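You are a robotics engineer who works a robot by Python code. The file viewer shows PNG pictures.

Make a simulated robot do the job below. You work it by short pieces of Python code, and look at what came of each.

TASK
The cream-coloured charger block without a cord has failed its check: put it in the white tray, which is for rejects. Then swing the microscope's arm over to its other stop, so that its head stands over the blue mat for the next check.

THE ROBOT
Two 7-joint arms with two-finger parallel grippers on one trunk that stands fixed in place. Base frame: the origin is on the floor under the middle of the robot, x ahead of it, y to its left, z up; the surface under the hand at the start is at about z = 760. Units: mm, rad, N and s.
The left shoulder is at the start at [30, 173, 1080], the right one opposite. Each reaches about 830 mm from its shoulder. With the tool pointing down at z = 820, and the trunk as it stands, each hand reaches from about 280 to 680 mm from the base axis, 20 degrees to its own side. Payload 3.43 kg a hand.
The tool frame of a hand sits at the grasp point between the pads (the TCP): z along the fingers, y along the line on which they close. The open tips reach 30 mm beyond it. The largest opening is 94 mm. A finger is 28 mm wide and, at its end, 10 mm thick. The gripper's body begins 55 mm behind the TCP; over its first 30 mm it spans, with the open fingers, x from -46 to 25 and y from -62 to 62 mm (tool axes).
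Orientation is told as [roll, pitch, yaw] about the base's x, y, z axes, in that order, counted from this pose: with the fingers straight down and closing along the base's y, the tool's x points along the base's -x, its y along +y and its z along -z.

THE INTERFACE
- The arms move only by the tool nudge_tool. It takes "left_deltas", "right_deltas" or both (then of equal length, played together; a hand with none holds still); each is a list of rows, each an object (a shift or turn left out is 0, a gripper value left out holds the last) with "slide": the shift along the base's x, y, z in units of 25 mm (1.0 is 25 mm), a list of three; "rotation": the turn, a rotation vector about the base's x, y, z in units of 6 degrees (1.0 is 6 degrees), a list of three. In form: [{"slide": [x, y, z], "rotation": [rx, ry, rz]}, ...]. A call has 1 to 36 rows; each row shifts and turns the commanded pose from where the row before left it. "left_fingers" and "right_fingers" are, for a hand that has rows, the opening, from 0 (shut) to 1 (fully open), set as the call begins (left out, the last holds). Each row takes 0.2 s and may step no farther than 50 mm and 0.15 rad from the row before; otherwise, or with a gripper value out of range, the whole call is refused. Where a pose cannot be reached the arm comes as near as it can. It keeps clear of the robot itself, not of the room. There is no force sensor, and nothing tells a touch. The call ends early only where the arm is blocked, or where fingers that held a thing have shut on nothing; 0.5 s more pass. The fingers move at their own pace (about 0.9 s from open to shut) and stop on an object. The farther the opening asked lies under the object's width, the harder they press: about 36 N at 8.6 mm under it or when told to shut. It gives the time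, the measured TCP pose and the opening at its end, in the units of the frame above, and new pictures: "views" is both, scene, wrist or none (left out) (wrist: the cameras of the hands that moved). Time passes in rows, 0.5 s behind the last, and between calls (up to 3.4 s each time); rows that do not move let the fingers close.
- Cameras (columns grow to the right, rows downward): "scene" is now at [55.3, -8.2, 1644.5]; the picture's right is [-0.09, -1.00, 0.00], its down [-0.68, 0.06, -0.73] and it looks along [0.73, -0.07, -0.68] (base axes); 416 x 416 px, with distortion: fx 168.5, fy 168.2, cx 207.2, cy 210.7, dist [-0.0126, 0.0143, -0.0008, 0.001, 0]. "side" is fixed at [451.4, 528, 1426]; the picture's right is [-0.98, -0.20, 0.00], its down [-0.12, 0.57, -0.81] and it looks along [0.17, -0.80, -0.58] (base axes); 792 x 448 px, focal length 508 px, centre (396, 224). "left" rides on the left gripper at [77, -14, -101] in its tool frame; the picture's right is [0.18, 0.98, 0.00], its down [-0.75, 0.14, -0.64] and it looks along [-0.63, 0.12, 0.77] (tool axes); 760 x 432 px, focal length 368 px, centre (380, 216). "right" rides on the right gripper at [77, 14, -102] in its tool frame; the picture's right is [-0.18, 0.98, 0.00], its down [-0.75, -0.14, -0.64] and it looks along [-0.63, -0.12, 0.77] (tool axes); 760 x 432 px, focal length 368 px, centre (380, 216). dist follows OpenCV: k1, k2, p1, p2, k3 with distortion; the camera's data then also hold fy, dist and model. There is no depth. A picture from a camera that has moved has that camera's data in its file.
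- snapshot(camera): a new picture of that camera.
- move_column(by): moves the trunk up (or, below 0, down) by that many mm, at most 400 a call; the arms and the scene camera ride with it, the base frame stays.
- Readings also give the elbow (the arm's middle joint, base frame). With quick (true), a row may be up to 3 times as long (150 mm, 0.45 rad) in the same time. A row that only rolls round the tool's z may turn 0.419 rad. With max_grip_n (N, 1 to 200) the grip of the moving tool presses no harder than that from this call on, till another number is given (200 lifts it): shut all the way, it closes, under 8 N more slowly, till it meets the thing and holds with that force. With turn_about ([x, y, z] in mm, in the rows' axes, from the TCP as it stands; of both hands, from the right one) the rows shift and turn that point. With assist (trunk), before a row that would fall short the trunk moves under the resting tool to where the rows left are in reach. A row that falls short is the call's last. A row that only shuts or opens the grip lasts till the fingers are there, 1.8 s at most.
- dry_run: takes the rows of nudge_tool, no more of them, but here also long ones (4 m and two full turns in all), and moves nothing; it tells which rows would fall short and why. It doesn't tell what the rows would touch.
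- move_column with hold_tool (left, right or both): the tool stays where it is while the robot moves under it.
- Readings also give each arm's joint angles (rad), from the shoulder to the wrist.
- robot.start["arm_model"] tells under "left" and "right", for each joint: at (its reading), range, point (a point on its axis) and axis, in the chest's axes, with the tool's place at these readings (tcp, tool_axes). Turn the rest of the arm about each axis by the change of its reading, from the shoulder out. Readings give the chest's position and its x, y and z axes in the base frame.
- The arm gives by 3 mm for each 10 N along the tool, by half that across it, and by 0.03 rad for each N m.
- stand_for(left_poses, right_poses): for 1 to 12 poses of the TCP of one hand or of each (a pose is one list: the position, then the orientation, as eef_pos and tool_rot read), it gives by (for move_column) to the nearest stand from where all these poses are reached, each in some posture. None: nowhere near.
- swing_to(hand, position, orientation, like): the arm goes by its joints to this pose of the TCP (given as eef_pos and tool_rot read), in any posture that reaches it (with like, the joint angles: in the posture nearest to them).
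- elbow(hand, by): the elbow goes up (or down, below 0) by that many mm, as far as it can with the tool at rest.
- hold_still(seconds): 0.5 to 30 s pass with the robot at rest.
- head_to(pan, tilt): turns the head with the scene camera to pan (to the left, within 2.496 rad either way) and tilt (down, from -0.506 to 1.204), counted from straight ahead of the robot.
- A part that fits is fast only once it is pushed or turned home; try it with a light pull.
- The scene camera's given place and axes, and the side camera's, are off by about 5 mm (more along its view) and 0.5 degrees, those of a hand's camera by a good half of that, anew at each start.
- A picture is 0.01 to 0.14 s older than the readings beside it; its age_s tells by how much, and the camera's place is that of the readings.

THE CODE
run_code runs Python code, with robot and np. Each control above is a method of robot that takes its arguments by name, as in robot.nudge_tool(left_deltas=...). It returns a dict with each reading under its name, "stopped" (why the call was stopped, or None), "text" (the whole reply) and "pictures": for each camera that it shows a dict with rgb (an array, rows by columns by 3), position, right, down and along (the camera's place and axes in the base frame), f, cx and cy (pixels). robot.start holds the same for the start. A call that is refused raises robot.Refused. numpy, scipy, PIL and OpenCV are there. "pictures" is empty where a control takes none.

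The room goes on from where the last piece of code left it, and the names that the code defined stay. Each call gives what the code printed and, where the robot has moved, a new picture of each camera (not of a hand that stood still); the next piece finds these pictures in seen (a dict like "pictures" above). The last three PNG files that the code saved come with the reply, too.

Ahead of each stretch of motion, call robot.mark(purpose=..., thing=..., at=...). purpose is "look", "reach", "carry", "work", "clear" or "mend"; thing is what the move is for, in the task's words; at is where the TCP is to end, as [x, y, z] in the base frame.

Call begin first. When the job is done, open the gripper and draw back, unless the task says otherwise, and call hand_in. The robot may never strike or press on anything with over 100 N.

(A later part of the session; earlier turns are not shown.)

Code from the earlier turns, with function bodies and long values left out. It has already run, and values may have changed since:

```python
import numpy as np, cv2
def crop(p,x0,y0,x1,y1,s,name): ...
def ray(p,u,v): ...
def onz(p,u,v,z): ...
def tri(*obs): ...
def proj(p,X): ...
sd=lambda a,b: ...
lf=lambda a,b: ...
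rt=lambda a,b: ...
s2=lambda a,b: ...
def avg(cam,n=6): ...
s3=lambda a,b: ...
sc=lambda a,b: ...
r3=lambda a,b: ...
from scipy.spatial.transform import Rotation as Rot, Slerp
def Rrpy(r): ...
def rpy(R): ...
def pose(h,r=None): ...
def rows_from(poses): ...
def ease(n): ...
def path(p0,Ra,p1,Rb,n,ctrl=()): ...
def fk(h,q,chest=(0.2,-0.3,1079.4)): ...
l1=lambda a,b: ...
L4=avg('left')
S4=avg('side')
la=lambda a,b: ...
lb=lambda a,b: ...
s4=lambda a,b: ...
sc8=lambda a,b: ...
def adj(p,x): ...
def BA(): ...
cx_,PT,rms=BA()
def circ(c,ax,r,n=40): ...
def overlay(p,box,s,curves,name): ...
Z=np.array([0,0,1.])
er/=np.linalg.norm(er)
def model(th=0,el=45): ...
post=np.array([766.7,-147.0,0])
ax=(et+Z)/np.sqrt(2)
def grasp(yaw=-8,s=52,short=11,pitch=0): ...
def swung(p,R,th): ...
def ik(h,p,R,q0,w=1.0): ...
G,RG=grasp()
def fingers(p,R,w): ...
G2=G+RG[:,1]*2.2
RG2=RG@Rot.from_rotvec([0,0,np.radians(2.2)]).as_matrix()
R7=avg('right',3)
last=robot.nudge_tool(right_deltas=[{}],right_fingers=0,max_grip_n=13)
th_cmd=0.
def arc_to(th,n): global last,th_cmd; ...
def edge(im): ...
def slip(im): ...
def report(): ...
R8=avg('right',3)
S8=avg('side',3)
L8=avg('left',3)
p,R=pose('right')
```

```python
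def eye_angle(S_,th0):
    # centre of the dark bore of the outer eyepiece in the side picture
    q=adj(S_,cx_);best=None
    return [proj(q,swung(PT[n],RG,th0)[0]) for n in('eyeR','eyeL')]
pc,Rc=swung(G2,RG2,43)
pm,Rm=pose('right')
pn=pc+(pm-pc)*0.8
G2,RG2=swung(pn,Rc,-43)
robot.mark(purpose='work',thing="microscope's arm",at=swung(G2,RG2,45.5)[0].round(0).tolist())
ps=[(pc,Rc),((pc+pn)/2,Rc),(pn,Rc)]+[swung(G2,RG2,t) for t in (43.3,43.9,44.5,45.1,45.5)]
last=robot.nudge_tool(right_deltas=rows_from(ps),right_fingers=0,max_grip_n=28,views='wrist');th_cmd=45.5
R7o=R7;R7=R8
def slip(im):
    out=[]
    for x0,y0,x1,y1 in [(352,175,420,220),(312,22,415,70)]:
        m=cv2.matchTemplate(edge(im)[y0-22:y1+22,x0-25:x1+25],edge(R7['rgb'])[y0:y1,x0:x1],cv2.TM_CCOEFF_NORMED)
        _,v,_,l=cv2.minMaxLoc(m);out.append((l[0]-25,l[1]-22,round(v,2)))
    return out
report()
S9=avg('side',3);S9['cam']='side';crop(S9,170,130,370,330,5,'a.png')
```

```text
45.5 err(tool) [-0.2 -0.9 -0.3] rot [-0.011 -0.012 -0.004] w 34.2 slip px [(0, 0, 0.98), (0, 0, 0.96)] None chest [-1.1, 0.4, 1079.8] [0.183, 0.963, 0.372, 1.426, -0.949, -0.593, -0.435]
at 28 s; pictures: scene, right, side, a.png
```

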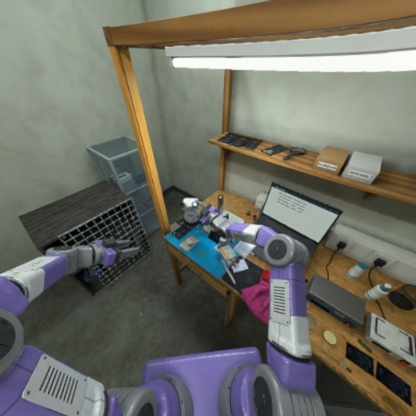

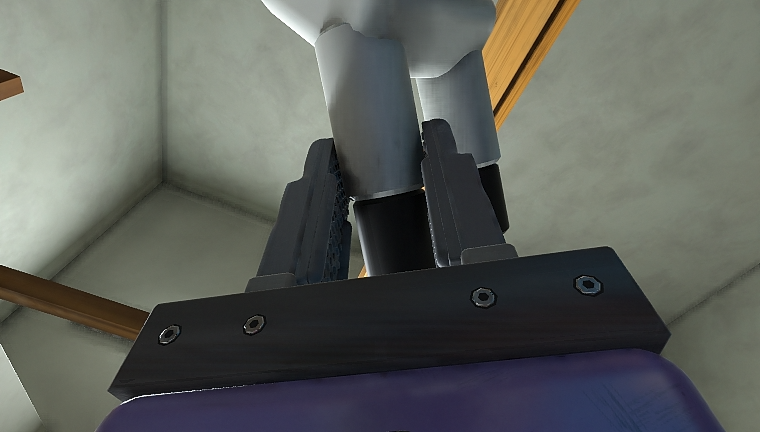

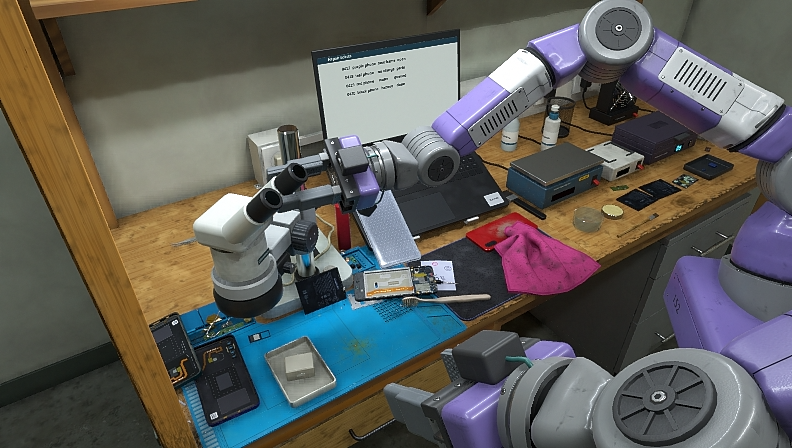

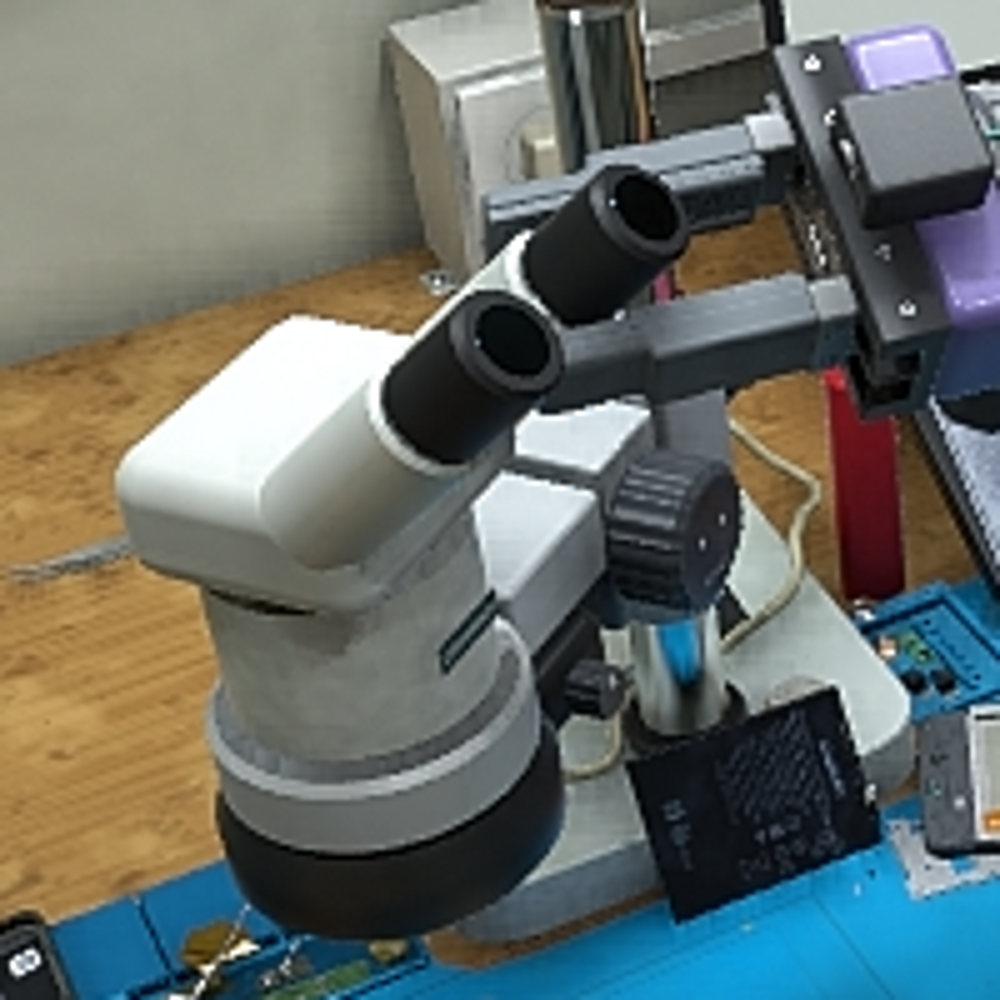

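```python
robot.mark(purpose='work',thing="microscope's arm to its other stop",at=swung(G2,RG2,75)[0].round(0).tolist())
def go_on(limit):
    while th_cmd<limit:
        e,sl=arc_to(th_cmd+6,4)
        if last['stopped'] or e[2]>2.2 or np.linalg.norm(e)>4 or abs(sl[0][1])>2 or last['right_gripper_width']<32: break
go_on(75)
```

```text
51.5 err(tool) [-0.3 -1.1  0.6] rot [-0.011 -0.011 -0.01 ] w 34.2 slip px [(0, 0, 0.95), (0, 0, 0.9)] None chest [-1.2, 0.7, 1079.4] [0.258, 0.958, 0.429, 1.424, -1.222, -0.592, -0.241]
57.5 err(tool) [-0.5 -0.1  0.5] rot [-0.01  -0.014 -0.002] w 34.2 slip px [(0, 0, 0.9), (0, 0, 0.86)] None chest [-0.8, 0.7, 1079.4] [0.284, 0.946, 0.405, 1.403, -1.466, -0.668, -0.023]
63.5 err(tool) [ 0.  -0.2  0.1] rot [-0.006 -0.015 -0.005] w 34.2 slip px [(0, 0, 0.89), (0, 0, 0.78)] None chest [-1.2, 0.6, 1079.4] [0.291, 0.942, 0.36, 1.361, -1.642, -0.778, 0.145]
69.5 err(tool) [1.2 0.7 0.7] rot [-0.007 -0.013 -0.006] w 34.2 slip px [(0, 0, 0.86), (0, 0, 0.75)] None chest [-1.1, 0.6, 1079.4] [0.293, 0.948, 0.312, 1.304, -1.777, -0.901, 0.276]
75.5 err(tool) [-0.4  0.3 -1.6] rot [-0.003 -0.016 -0.002] w 34.2 slip px [(0, 0, 0.85), (0, 0, 0.69)] None chest [-1.1, 0.7, 1079.4] [0.295, 0.97, 0.271, 1.215, -1.894, -1.049, 0.389]
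at 35 s; pictures: scene, right, side
```

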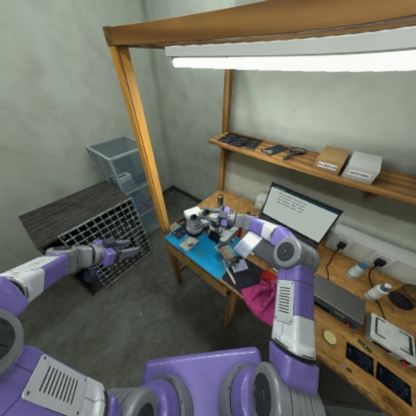

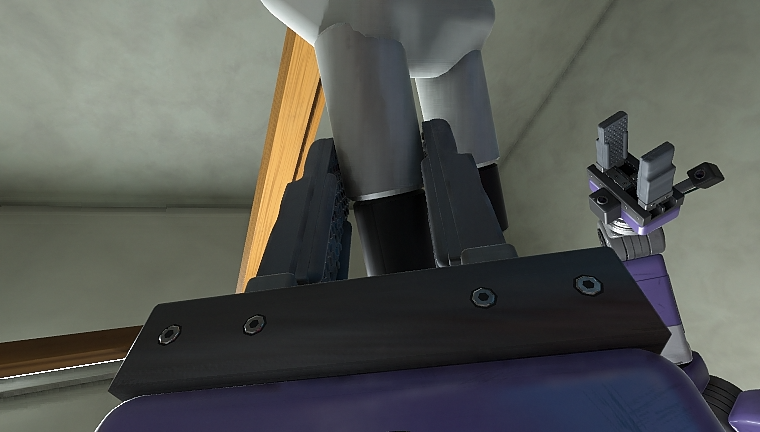

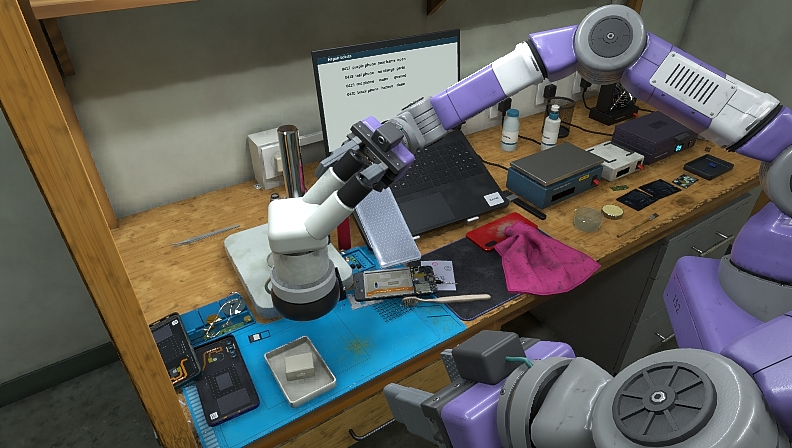

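```python
print(robot.dry_run(right_deltas=rows_from([swung(G2,RG2,75.5+2*i) for i in range(16)]))['text'])
robot.mark(purpose='work',thing="microscope's arm to its other stop",at=swung(G2,RG2,93.5)[0].round(0).tolist())
go_on(93)
```

```text
right hand would fall short: row 13, 14, 15 (row 13: the arm is stretched; short by 3.0 mm and 0.017 rad; no clear posture reaches the last pose from here; it does with the tool turned by [0.262, 0.035, -0.454] rad about the base axes; with assist the robot looks for a place from which the rows are in reach)
81.5 err(tool) [-0.4  0.1 -0.4] rot [-0.005 -0.015 -0.004] w 34.2 slip px [(0, 0, 0.84), (0, 0, 0.67)] None chest [-0.9, 0.6, 1079.5] [0.295, 1.004, 0.239, 1.112, -1.981, -1.185, 0.478]
87.5 err(tool) [ 0.   0.5 -0.1] rot [-0.006 -0.017 -0.006] w 34.2 slip px [(0, 0, 0.81), (0, 0, 0.67)] None chest [-1.3, 0.7, 1079.4] [0.295, 1.058, 0.213, 0.97, -2.054, -1.339, 0.565]
93.5 err(tool) [0.6 0.  0.2] rot [-0.002 -0.016 -0.005] w 34.2 slip px [(0, 0, 0.8), (0, 0, 0.73)] None chest [-1.0, 0.6, 1079.4] [0.291, 1.141, 0.197, 0.775, -2.108, -1.51, 0.661]
at 38 s; pictures: scene, right, side
```

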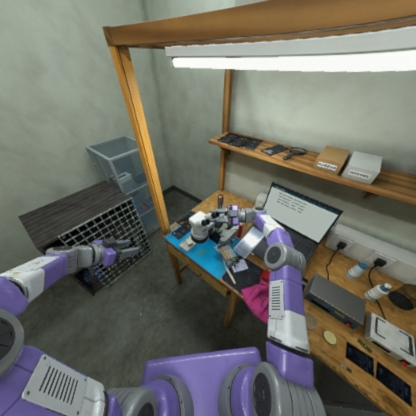

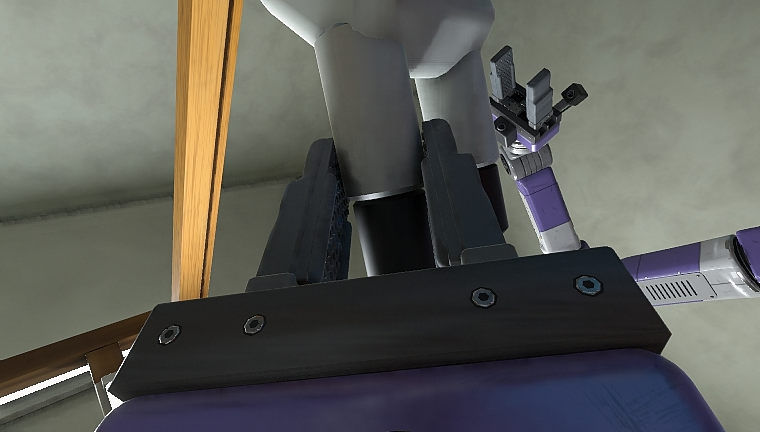

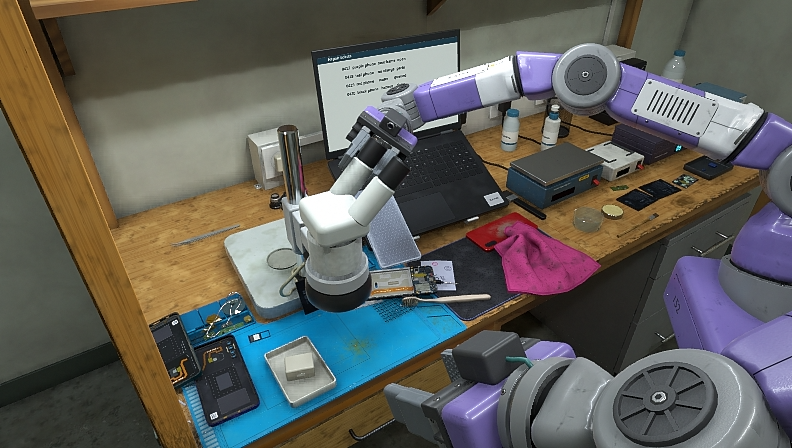

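```python
S10=avg('side',3);S10['cam']='side'
robot.mark(purpose='work',thing="microscope's arm to its other stop",at=swung(G2,RG2,98.5)[0].round(0).tolist())
arc_to(98.5,4)
S11=avg('side',3);S11['cam']='side'
overlay(S10,(270,100,440,320),5,model(88.7),'a.png');overlay(S11,(270,100,440,320),5,model(93.7),'b.png')
```

```text
98.5 err(tool) [ 0.6  0.4 -0.3] rot [ 0.004 -0.017 -0.003] w 34.2 slip px [(0, 0, 0.76), (0, 0, 0.72)] None chest [-1.2, 0.6, 1079.4] [0.279, 1.267, 0.19, 0.503, -2.133, -1.682, 0.782]
at 39 s; pictures: scene, right, side, a.png, b.png
```

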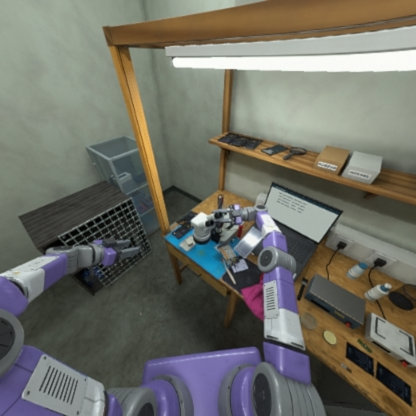

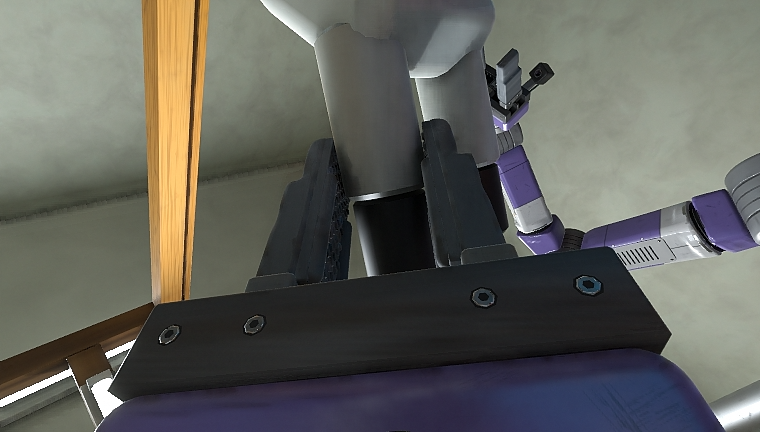

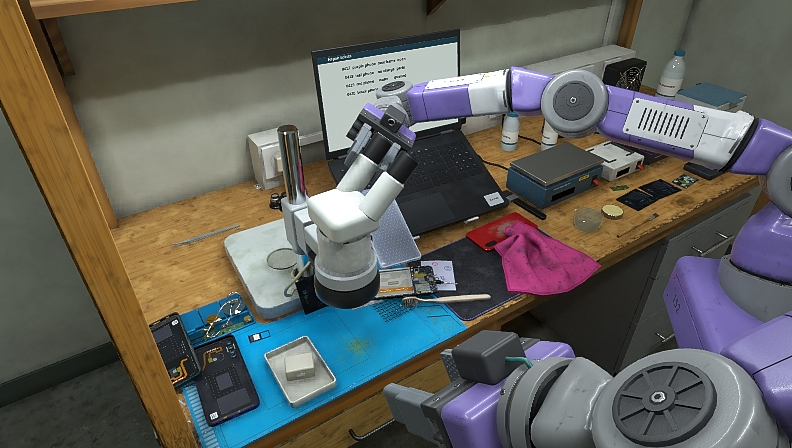

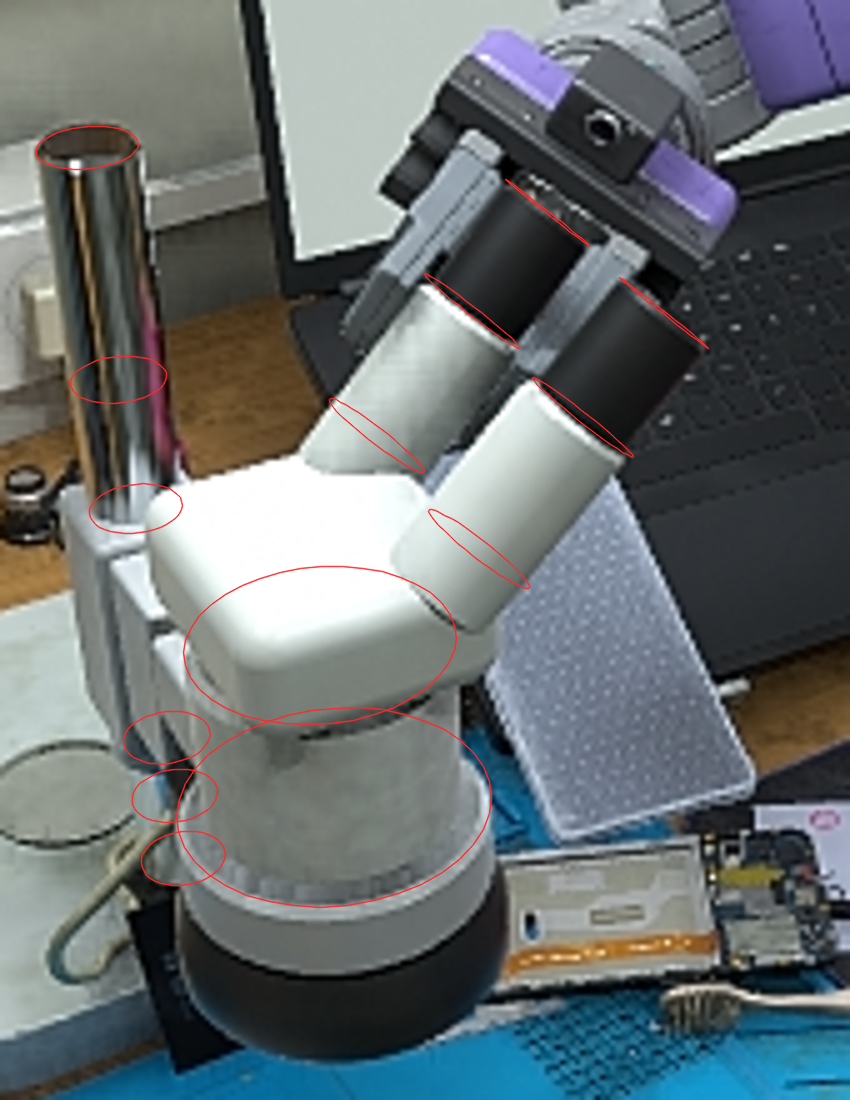

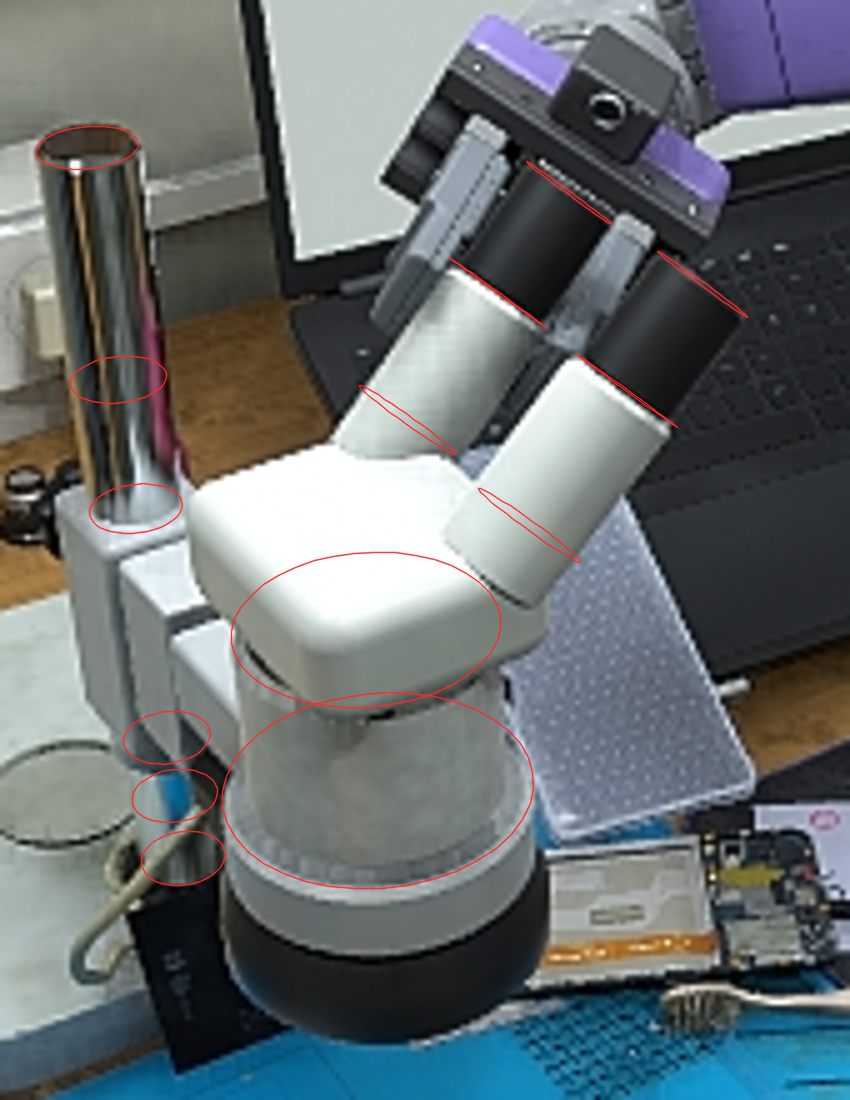

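```python
arm0=93.6
Tt,_=swung(PT['eyeR'],RG,arm0)
a2=ax-er*0.036;a2/=np.linalg.norm(a2);a2=Rot.from_rotvec(Z*np.radians(arm0)).as_matrix()@a2
pc,Rc=swung(G2,RG2,98.5);pm,Rm=pose('right')
ct=Tt-a2*48
print('tube in measured tool',Rm.T@(ct-pm),Rm.T@a2,'in commanded',Rc.T@(ct-pc),Rc.T@a2)
def about(p,R,deg):
    Q=Rot.from_rotvec(a2*np.radians(deg)).as_matrix();return ct+Q@(p-ct),Q@R
for deg in(-30,-38,-50):
    p1,R1=about(pc,Rc,deg);q=np.array(last['right_joint angles'])
    for k in np.linspace(0,1,6):q,e=ik('right',*about(pc,Rc,deg*k),q)
    print(deg,R1[:,2],q)
    for t in range(0,51,10):
        q,e=ik('right',*swung(p1,R1,t),q);print('   ',arm0+t,q,round(e,1),fk('right',q)[2][5].round(0))
print('screen',tri((S4,311,51),(L4,215,195)),tri((S4,459,29),(L4,27,170)))
```

```text
tube in measured tool [-0.362 -1.804 21.86 ] [-0.849  0.032 -0.527] in commanded [ 0.178 -1.542 21.586] [-0.847  0.049 -0.529]
-30 [0.379 0.907 0.185] [ 0.424  0.959  0.278  1.336 -1.769 -1.236  0.549]
    93.6 [ 0.424  0.959  0.278  1.336 -1.769 -1.236  0.549] 0.0 [ 543. -300. 1028.]
    103.6 [ 0.415  1.053  0.227  1.073 -1.916 -1.461  0.761] 0.0 [ 573. -337. 1028.]
    113.6 [ 0.389  1.252  0.2    0.612 -1.99  -1.736  1.025] 0.0 [ 609. -367. 1028.]
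    123.6 [ 0.376  1.421  0.186  0.228 -1.958 -1.924  1.249] 25.4 [ 615. -387. 1030.]
    133.6 [ 0.398  1.413  0.204  0.228 -1.975 -1.995  1.288] 61.7 [ 610. -400. 1031.]
    143.6 [ 0.467  1.437  0.767  0.228 -2.499 -2.007  1.375] 100.2 [ 606. -408. 1030.]
-38 [0.48  0.851 0.21 ] [ 0.449  0.917  0.306  1.478 -1.627 -1.16   0.481]
    93.6 [ 0.449  0.917  0.306  1.478 -1.627 -1.16   0.481] 0.0 [ 520. -288. 1023.]
    103.6 [ 0.443  0.984  0.242  1.255 -1.812 -1.357  0.713] 0.0 [ 548. -328. 1023.]
    113.6 [ 0.428  1.118  0.201  0.918 -1.93  -1.592  0.944] 0.0 [ 583. -363. 1023.]
    123.6 [ 0.385  1.428  0.19   0.229 -1.933 -1.879  1.325] 7.7 [ 613. -390. 1023.]
    133.6 [ 0.404  1.417  0.155  0.228 -1.9   -1.953  1.367] 44.3 [ 608. -404. 1025.]
    143.6 [ 0.432  1.414  0.273  0.228 -2.006 -2.     1.418] 83.1 [ 604. -414. 1025.]
-50 [0.624 0.748 0.227] [ 0.468  0.864  0.343  1.663 -1.375 -1.081  0.364]
    93.6 [ 0.468  0.864  0.343  1.663 -1.375 -1.081  0.364] 0.0 [ 488. -264. 1019.]
    103.6 [ 0.472  0.898  0.265  1.485 -1.623 -1.226  0.637] 0.0 [ 513. -311. 1019.]
    113.6 [ 0.464  0.984  0.206  1.227 -1.799 -1.42   0.878] 0.0 [ 545. -352. 1019.]
    123.6 [ 0.446  1.152  0.171  0.825 -1.902 -1.656  1.139] 0.0 [ 584. -388. 1019.]
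    133.6 [ 0.417  1.421  0.157  0.228 -1.879 -1.882  1.483] 17.3 [ 605. -411. 1021.]
    143.6 [ 0.434  1.412  0.144  0.228 -1.865 -1.938  1.529] 56.6 [ 600. -422. 1022.]
screen (array([ 826.8, -437.9, 1118.7]), [2.3, 2.3]) (array([ 556.3, -658. , 1119.7]), [2.8, 2.8])
at 39 s; pictures: none, as the robot has not moved
```

```python
ct=pc+Rc@[0,-0.5,21.5]
p1,R1=about(pc,Rc,-50)
# square the closing line to the tube
y=R1[:,1]-a2*(R1[:,1]@a2)*0.7;y/=np.linalg.norm(y);z=R1[:,2]-y*(R1[:,2]@y);z/=np.linalg.norm(z)
R1=np.array([np.cross(y,z),y,z]).T;p1=ct-z*21
ps=[(ct-Rk[:,2]*21.3,Rk) for _,Rk in path(pc,Rc,p1,R1,10)];ps[0]=(pc,Rc);ps[-1]=(p1,R1)
rows=rows_from(ps);print(robot.dry_run(right_deltas=rows)['text'],R1.T@(Tt-a2*48-p1))
robot.mark(purpose='reach',thing="microscope's head",at=p1.round(0).tolist())
last=robot.nudge_tool(right_deltas=[{}],right_fingers=0.49);print(last['right_gripper_width'],last['right_eef_pos'],pc)
if last['right_gripper_width']>42:
    last=robot.nudge_tool(right_deltas=rows);print(last['text'],p1)
R12=avg('right',3);R12['cam']='right';S12=avg('side',3);S12['cam']='side'
p,R=pose('right')
overlay(R12,(270,0,610,270),3,model(93.6)+fingers(p,R,last['right_gripper_width']),'a.png');overlay(S12,(270,100,460,320),5,model(93.7),'b.png')
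```

```text
every row is in reach [-0.209 -0.683 21.785]
45.8 [627.3, -116.1, 1068.9] [ 629.298 -116.936 1069.915]
time_s: 42.4
left_eef_pos: [471.0, 270.7, 1087.4]
left_tool_rot: [0.004, -0.906, -0.733]
left_gripper_width: 49.2
left_joint angles: [-0.101, 0.15, -0.579, 1.97, -2.194, -0.796, 1.229]
left_elbow: [110.0, 291.0, 1371.2]
right_eef_pos: [615.5, -110.3, 1065.5]
right_tool_rot: [3.076, -1.342, -2.215]
right_gripper_width: 45.8
right_joint angles: [0.529, 0.88, 0.433, 1.676, -1.388, -1.023, 0.304]
right_elbow: [268.8, -350.1, 1207.1]
right joints allow a turn about the tool's z of: [2.618, -3.316]
trunk travel left (down, up): [-196.0, 214.0]
chest position: [-1.1, 0.6, 1079.6]
chest axes: [[1.0, 0.0, -0.0001], [0.0, 1.0, 0.0], [0.0001, 0.0, 1.0]]
head pan, tilt: [-0.094, 0.745] [ 616.156 -110.898 1065.407]
at 42 s; pictures: scene, right, side, a.png, b.png
```

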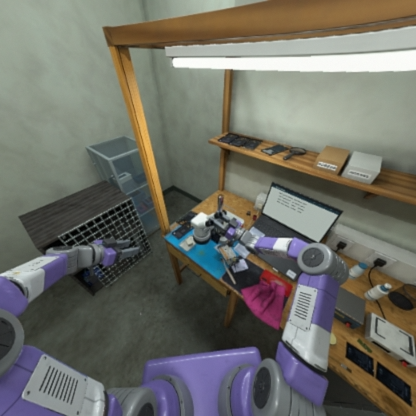

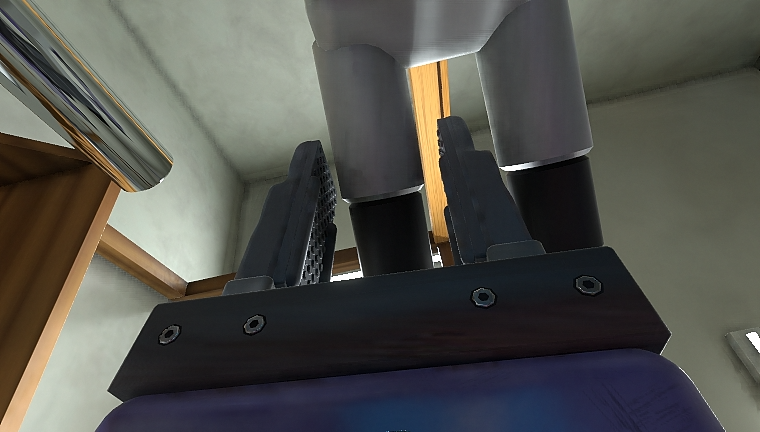

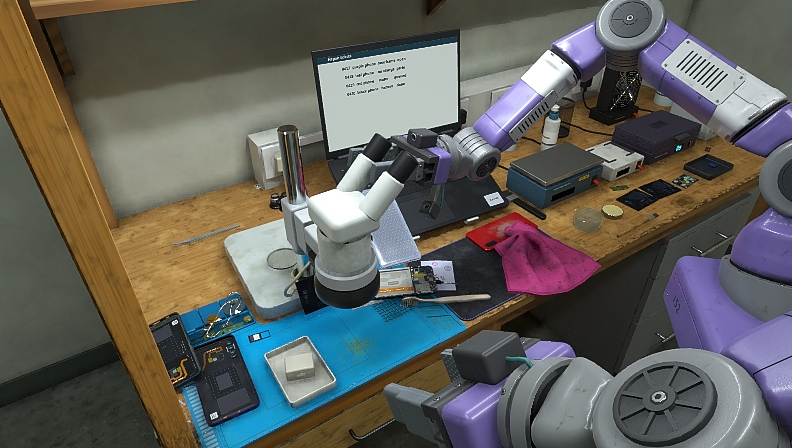

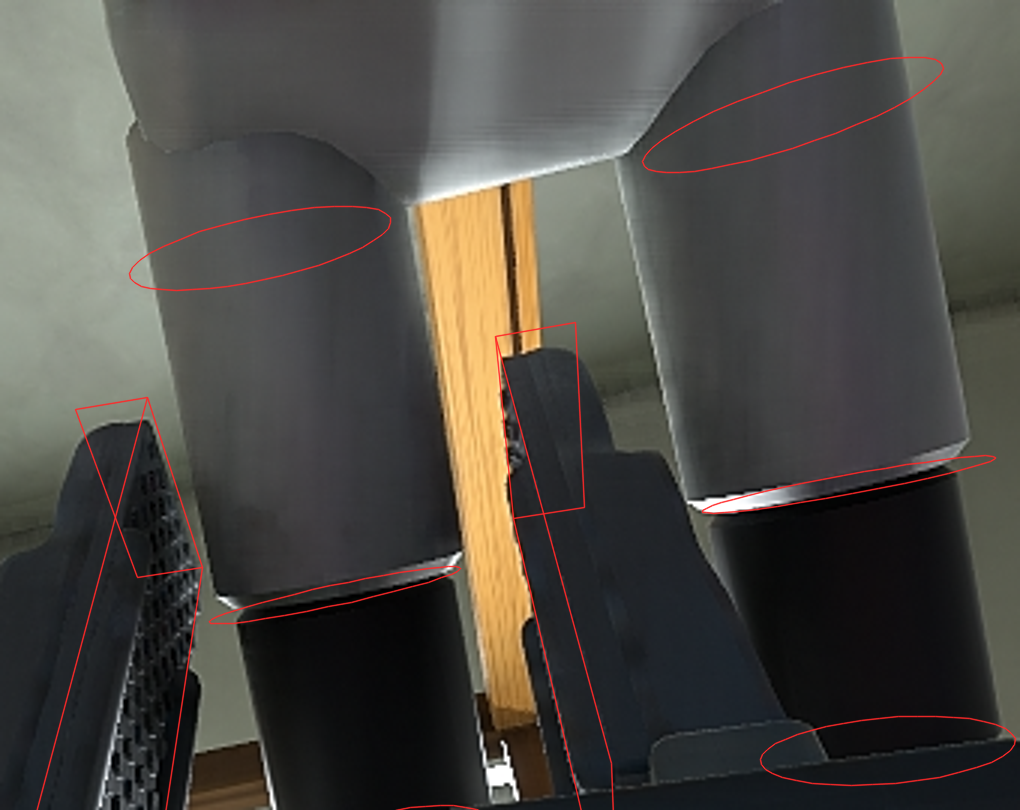

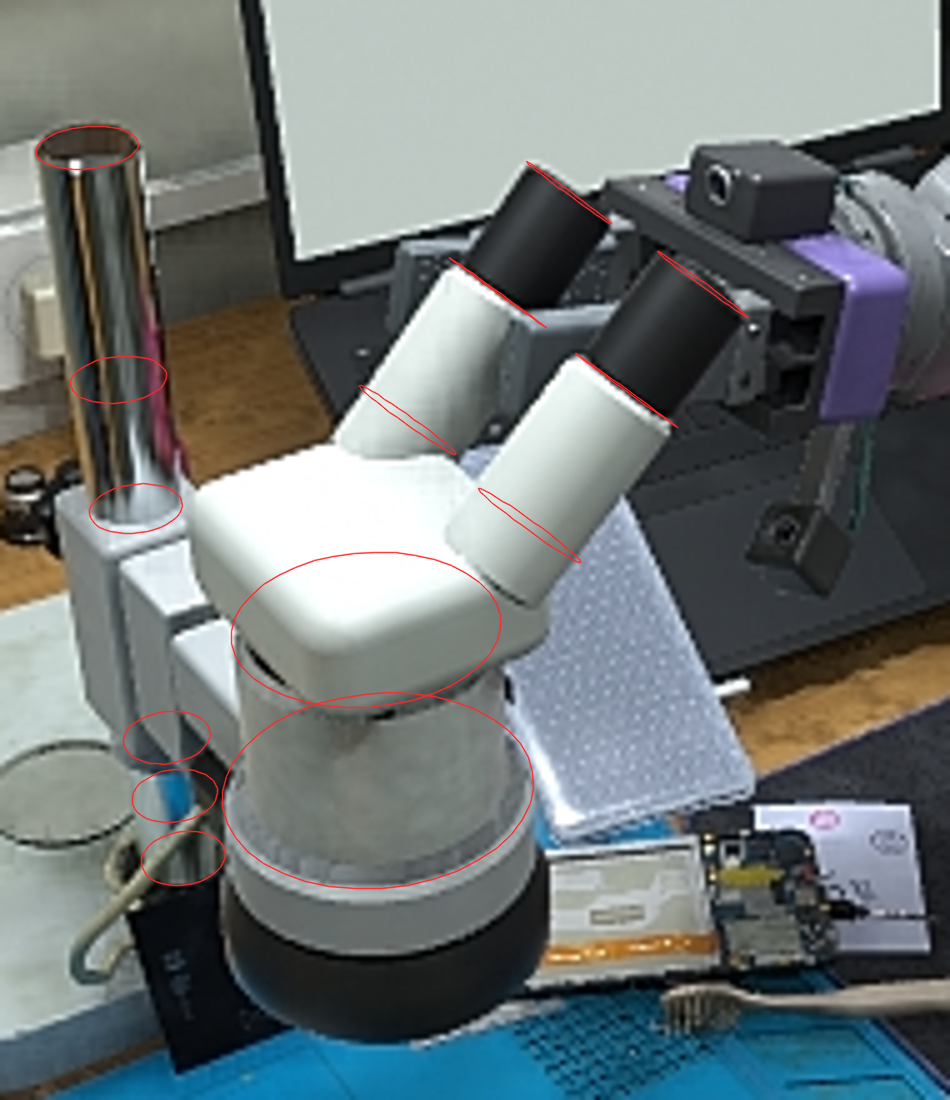

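```python
G2,RG2=swung(p1,R1,-93.7);th_cmd=93.7
robot.mark(purpose='work',thing="microscope's arm to its other stop",at=swung(G2,RG2,109)[0].round(0).tolist())
last=robot.nudge_tool(right_deltas=[{}],right_fingers=0,max_grip_n=28,views='wrist')
R7=avg('right',2);R7['cam']='right'
report()
def go_on(limit,step=5):
    while th_cmd<limit:
        e,sl=arc_to(th_cmd+step,4)
        if last['stopped'] or e[2]>2.2 or np.linalg.norm(e)>3.5 or abs(sl[0][1])>2 or last['right_gripper_width']<32: break
if 32<last['right_gripper_width']<37: go_on(108)
```

```text
93.7 err(tool) [ 0.7 -2.2 -0. ] rot [-0.002 -0.001 -0.01 ] w 33.7 slip px [(0, 0, 0.99), (0, 0, 0.99)] None chest [-0.8, 0.5, 1079.6] [0.529, 0.878, 0.433, 1.677, -1.381, -1.021, 0.293]
98.7 err(tool) [2.  1.1 4. ] rot [-0.01  -0.008 -0.013] w 34.1 slip px [(0, -1, 0.91), (-1, 0, 0.94)] None chest [-0.3, 2.1, 1080.5] [0.532, 0.887, 0.405, 1.609, -1.515, -1.065, 0.422]
at 45 s; pictures: scene, right, side
```

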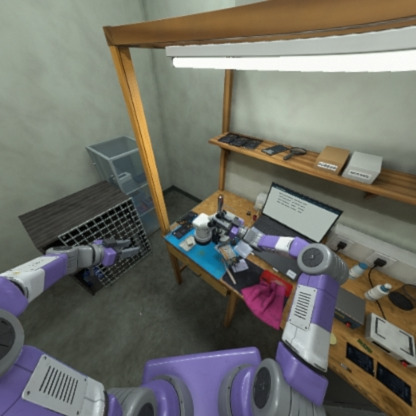

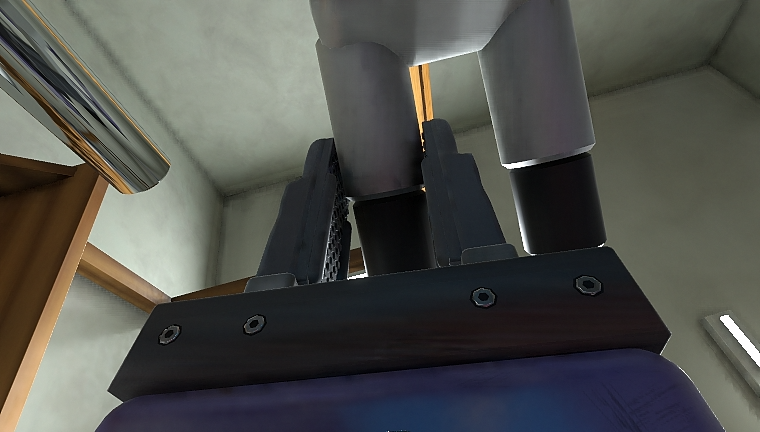

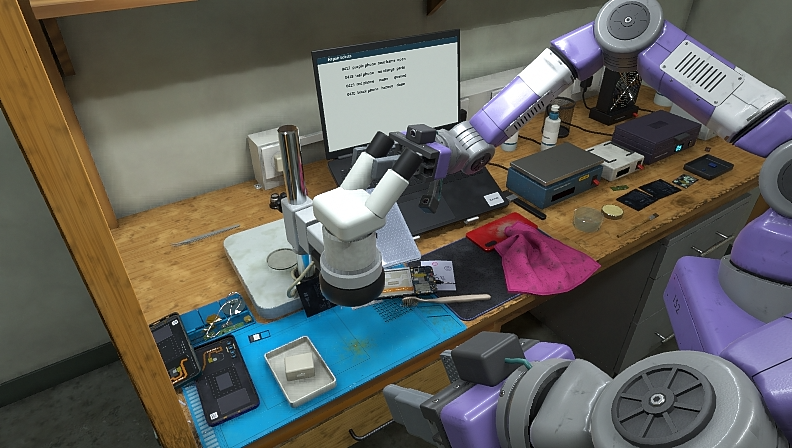

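```python
S13=avg('side',4);S13['cam']='side'
def shift(Sa,Sb,box):
    x0,y0,x1,y1=box
    a=cv2.cvtColor(Sa['rgb'],cv2.COLOR_RGB2GRAY).astype(np.float32);b=cv2.cvtColor(Sb['rgb'],cv2.COLOR_RGB2GRAY).astype(np.float32)
    up=lambda im:cv2.resize(im,None,fx=10,fy=10,interpolation=cv2.INTER_CUBIC)
    m=cv2.matchTemplate(up(b[y0-10:y1+10,x0-10:x1+10]),up(a[y0:y1,x0:x1]),cv2.TM_CCOEFF_NORMED)
    _,v,_,l=cv2.minMaxLoc(m);return (l[0]-100)/10,(l[1]-100)/10,round(v,3)
print('head',shift(S12,S13,(310,195,378,245)),'post',shift(S4,S13,(272,120,305,150)))
robot.mark(purpose='work',thing="microscope's arm against its other stop",at=swung(G2,RG2,99.9)[0].round(0).tolist())
arc_to(99.9,2)
S14=avg('side',4);S14['cam']='side'
print('head',shift(S13,S14,(315,190,383,240)),'post',shift(S4,S14,(272,120,305,150)))
overlay(S14,(220,100,460,330),4,model(96.7),'b.png')
```

```text
head (5.4, -1.7, 0.97) post (0.1, 0.0, 0.85)
99.9 err(tool) [1.4 2.5 4. ] rot [-0.016 -0.007 -0.011] w 34.2 slip px [(1, -2, 0.9), (-2, -1, 0.92)] None chest [-0.3, 2.3, 1080.5] [0.531, 0.888, 0.396, 1.587, -1.553, -1.082, 0.461]
head (1.7, -0.3, 0.99) post (0.8, 0.0, 0.828)
at 46 s; pictures: scene, side, b.png
```

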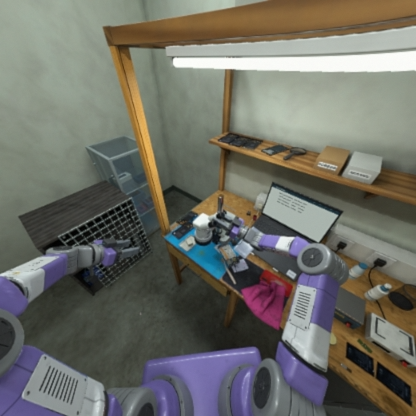

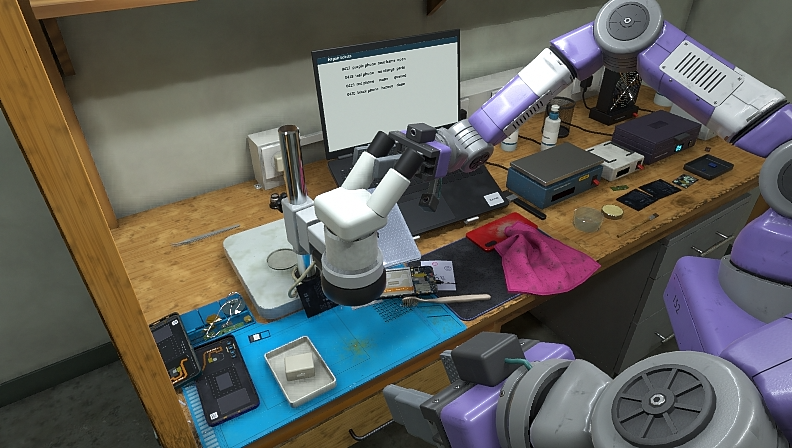

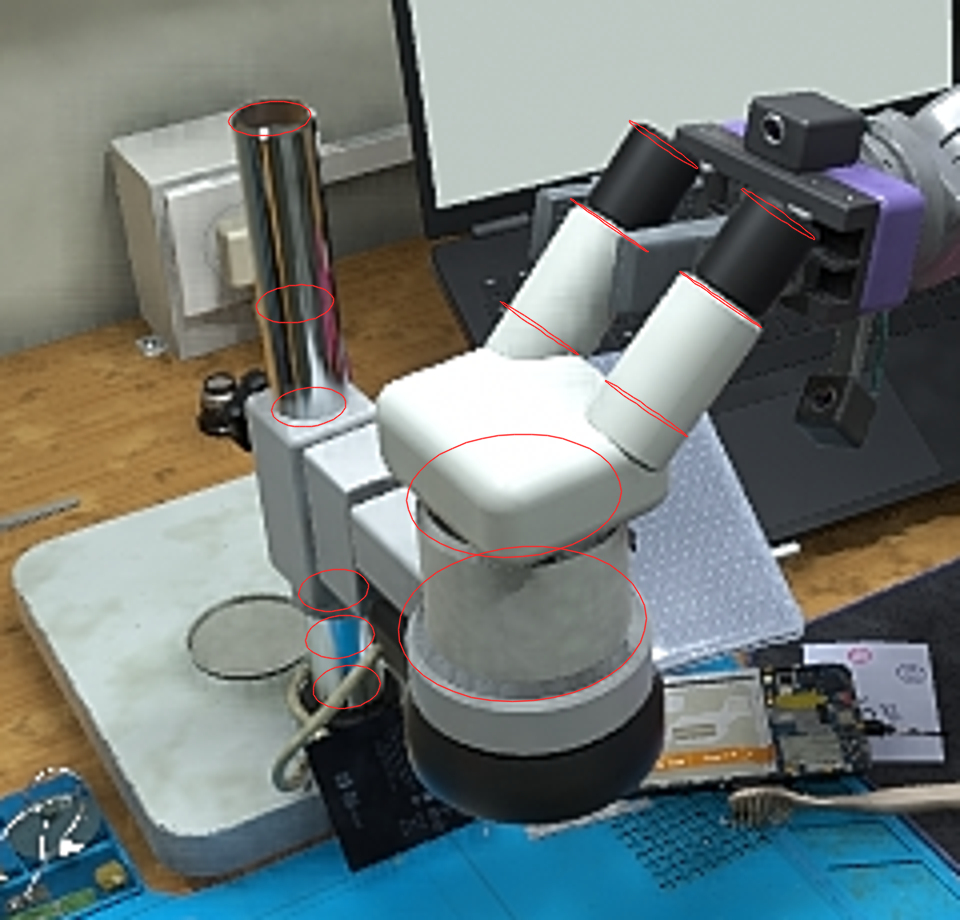

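```python
print('base corners',shift(S12,S14,(218,228,250,255)),shift(S12,S14,(250,298,285,322)),'battery',shift(S12,S14,(298,298,320,322)))
pe,Re=swung(G2,RG2,97.9)
out=pe-Re[:,2]*110
robot.mark(purpose='clear',thing="microscope's head",at=pe.round(0).tolist())
arc_to(97.9,3)
last=robot.nudge_tool(right_deltas=[{}],right_fingers=0.5);print(last['right_gripper_width'],last['right_eef_pos'],pe)
S15=avg('side',4);S15['cam']='side'
print('head vs first contact',shift(S13,S15,(315,190,383,240)),'post',shift(S12,S15,(272,120,305,150)),'base',shift(S12,S15,(218,228,250,255)),shift(S12,S15,(250,298,285,322)))
```

```text
base corners (-1.0, 0.9, 0.982) (1.1, 0.7, 0.981) battery (2.2, 3.4, 0.965)
97.9 err(tool) [0.7 0.5 0.4] rot [-0.008 -0.016 -0.001] w 34.1 slip px [(0, -2, 0.93), (0, -2, 0.94)] None chest [-1.3, -0.3, 1080.5] [0.536, 0.888, 0.405, 1.609, -1.515, -1.077, 0.415]
47.0 [613.6, -121.2, 1065.0] [ 613.916 -122.02  1065.407]
head vs first contact (1.8, -0.4, 0.989) post (0.9, 0.1, 0.958) base (-0.9, 0.9, 0.981) (1.1, 0.7, 0.98)
at 48 s; pictures: scene, right, side
```

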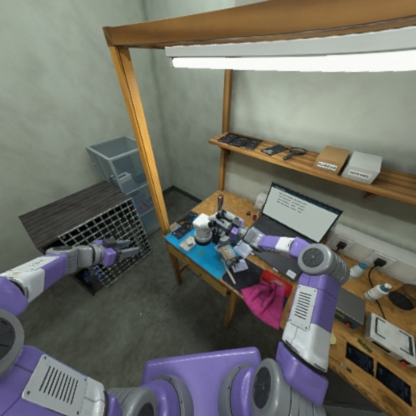

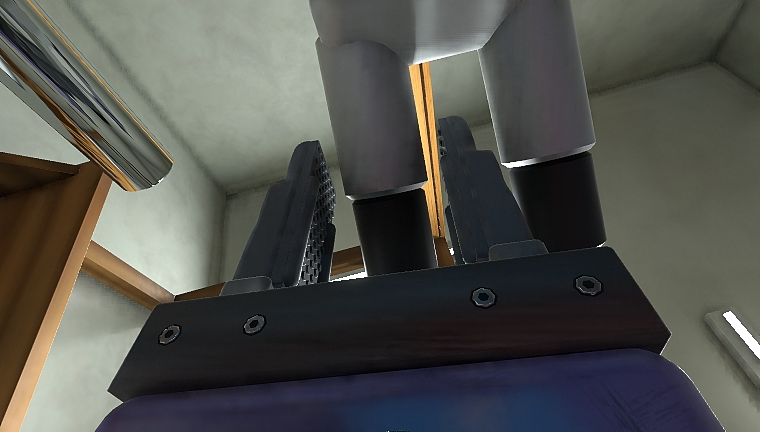

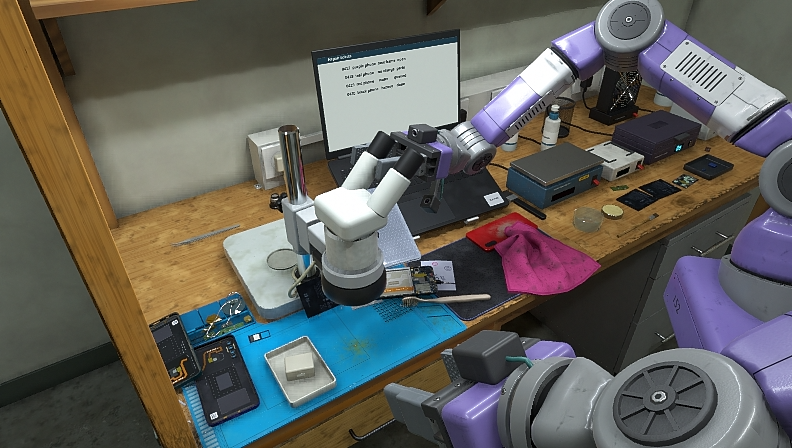

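```python
out=pe-Re[:,2]*150+np.array([-35,10,45])
ps=path(pe,Re,out,Re,9,ctrl=[pe-Re[:,2]*60,pe-Re[:,2]*110])
rows=rows_from(ps);print(robot.dry_run(right_deltas=rows)['text'],out)
robot.mark(purpose='clear',thing="microscope's head",at=out.round(0).tolist())
last=robot.nudge_tool(right_deltas=rows);print(last['right_eef_pos'],last['stopped'])
S16=avg('side',4);S16['cam']='side';C16=avg('scene',4);L16=avg('left',3)
print('head',shift(S15,S16,(315,190,383,240)))
hc=swung(post+er*166,RG,97.3)[0]+[0,0,764];print('head over',hc)
overlay(S16,(140,100,500,430),3,[circ(hc,Z,46),circ(hc,Z,3)],'a.png')
crop(S4,140,100,500,430,3,'b.png')
crop(C16,160,180,270,290,8,'c.png')
```

```text
every row is in reach [ 491.65  -229.188 1076.404]
[490.7, -228.4, 1076.3] None
head (0.0, 0.0, 0.999)
head over [640.243 -39.461 764.   ]
at 50 s; pictures: scene, right, side, a.png, b.png, c.png
```

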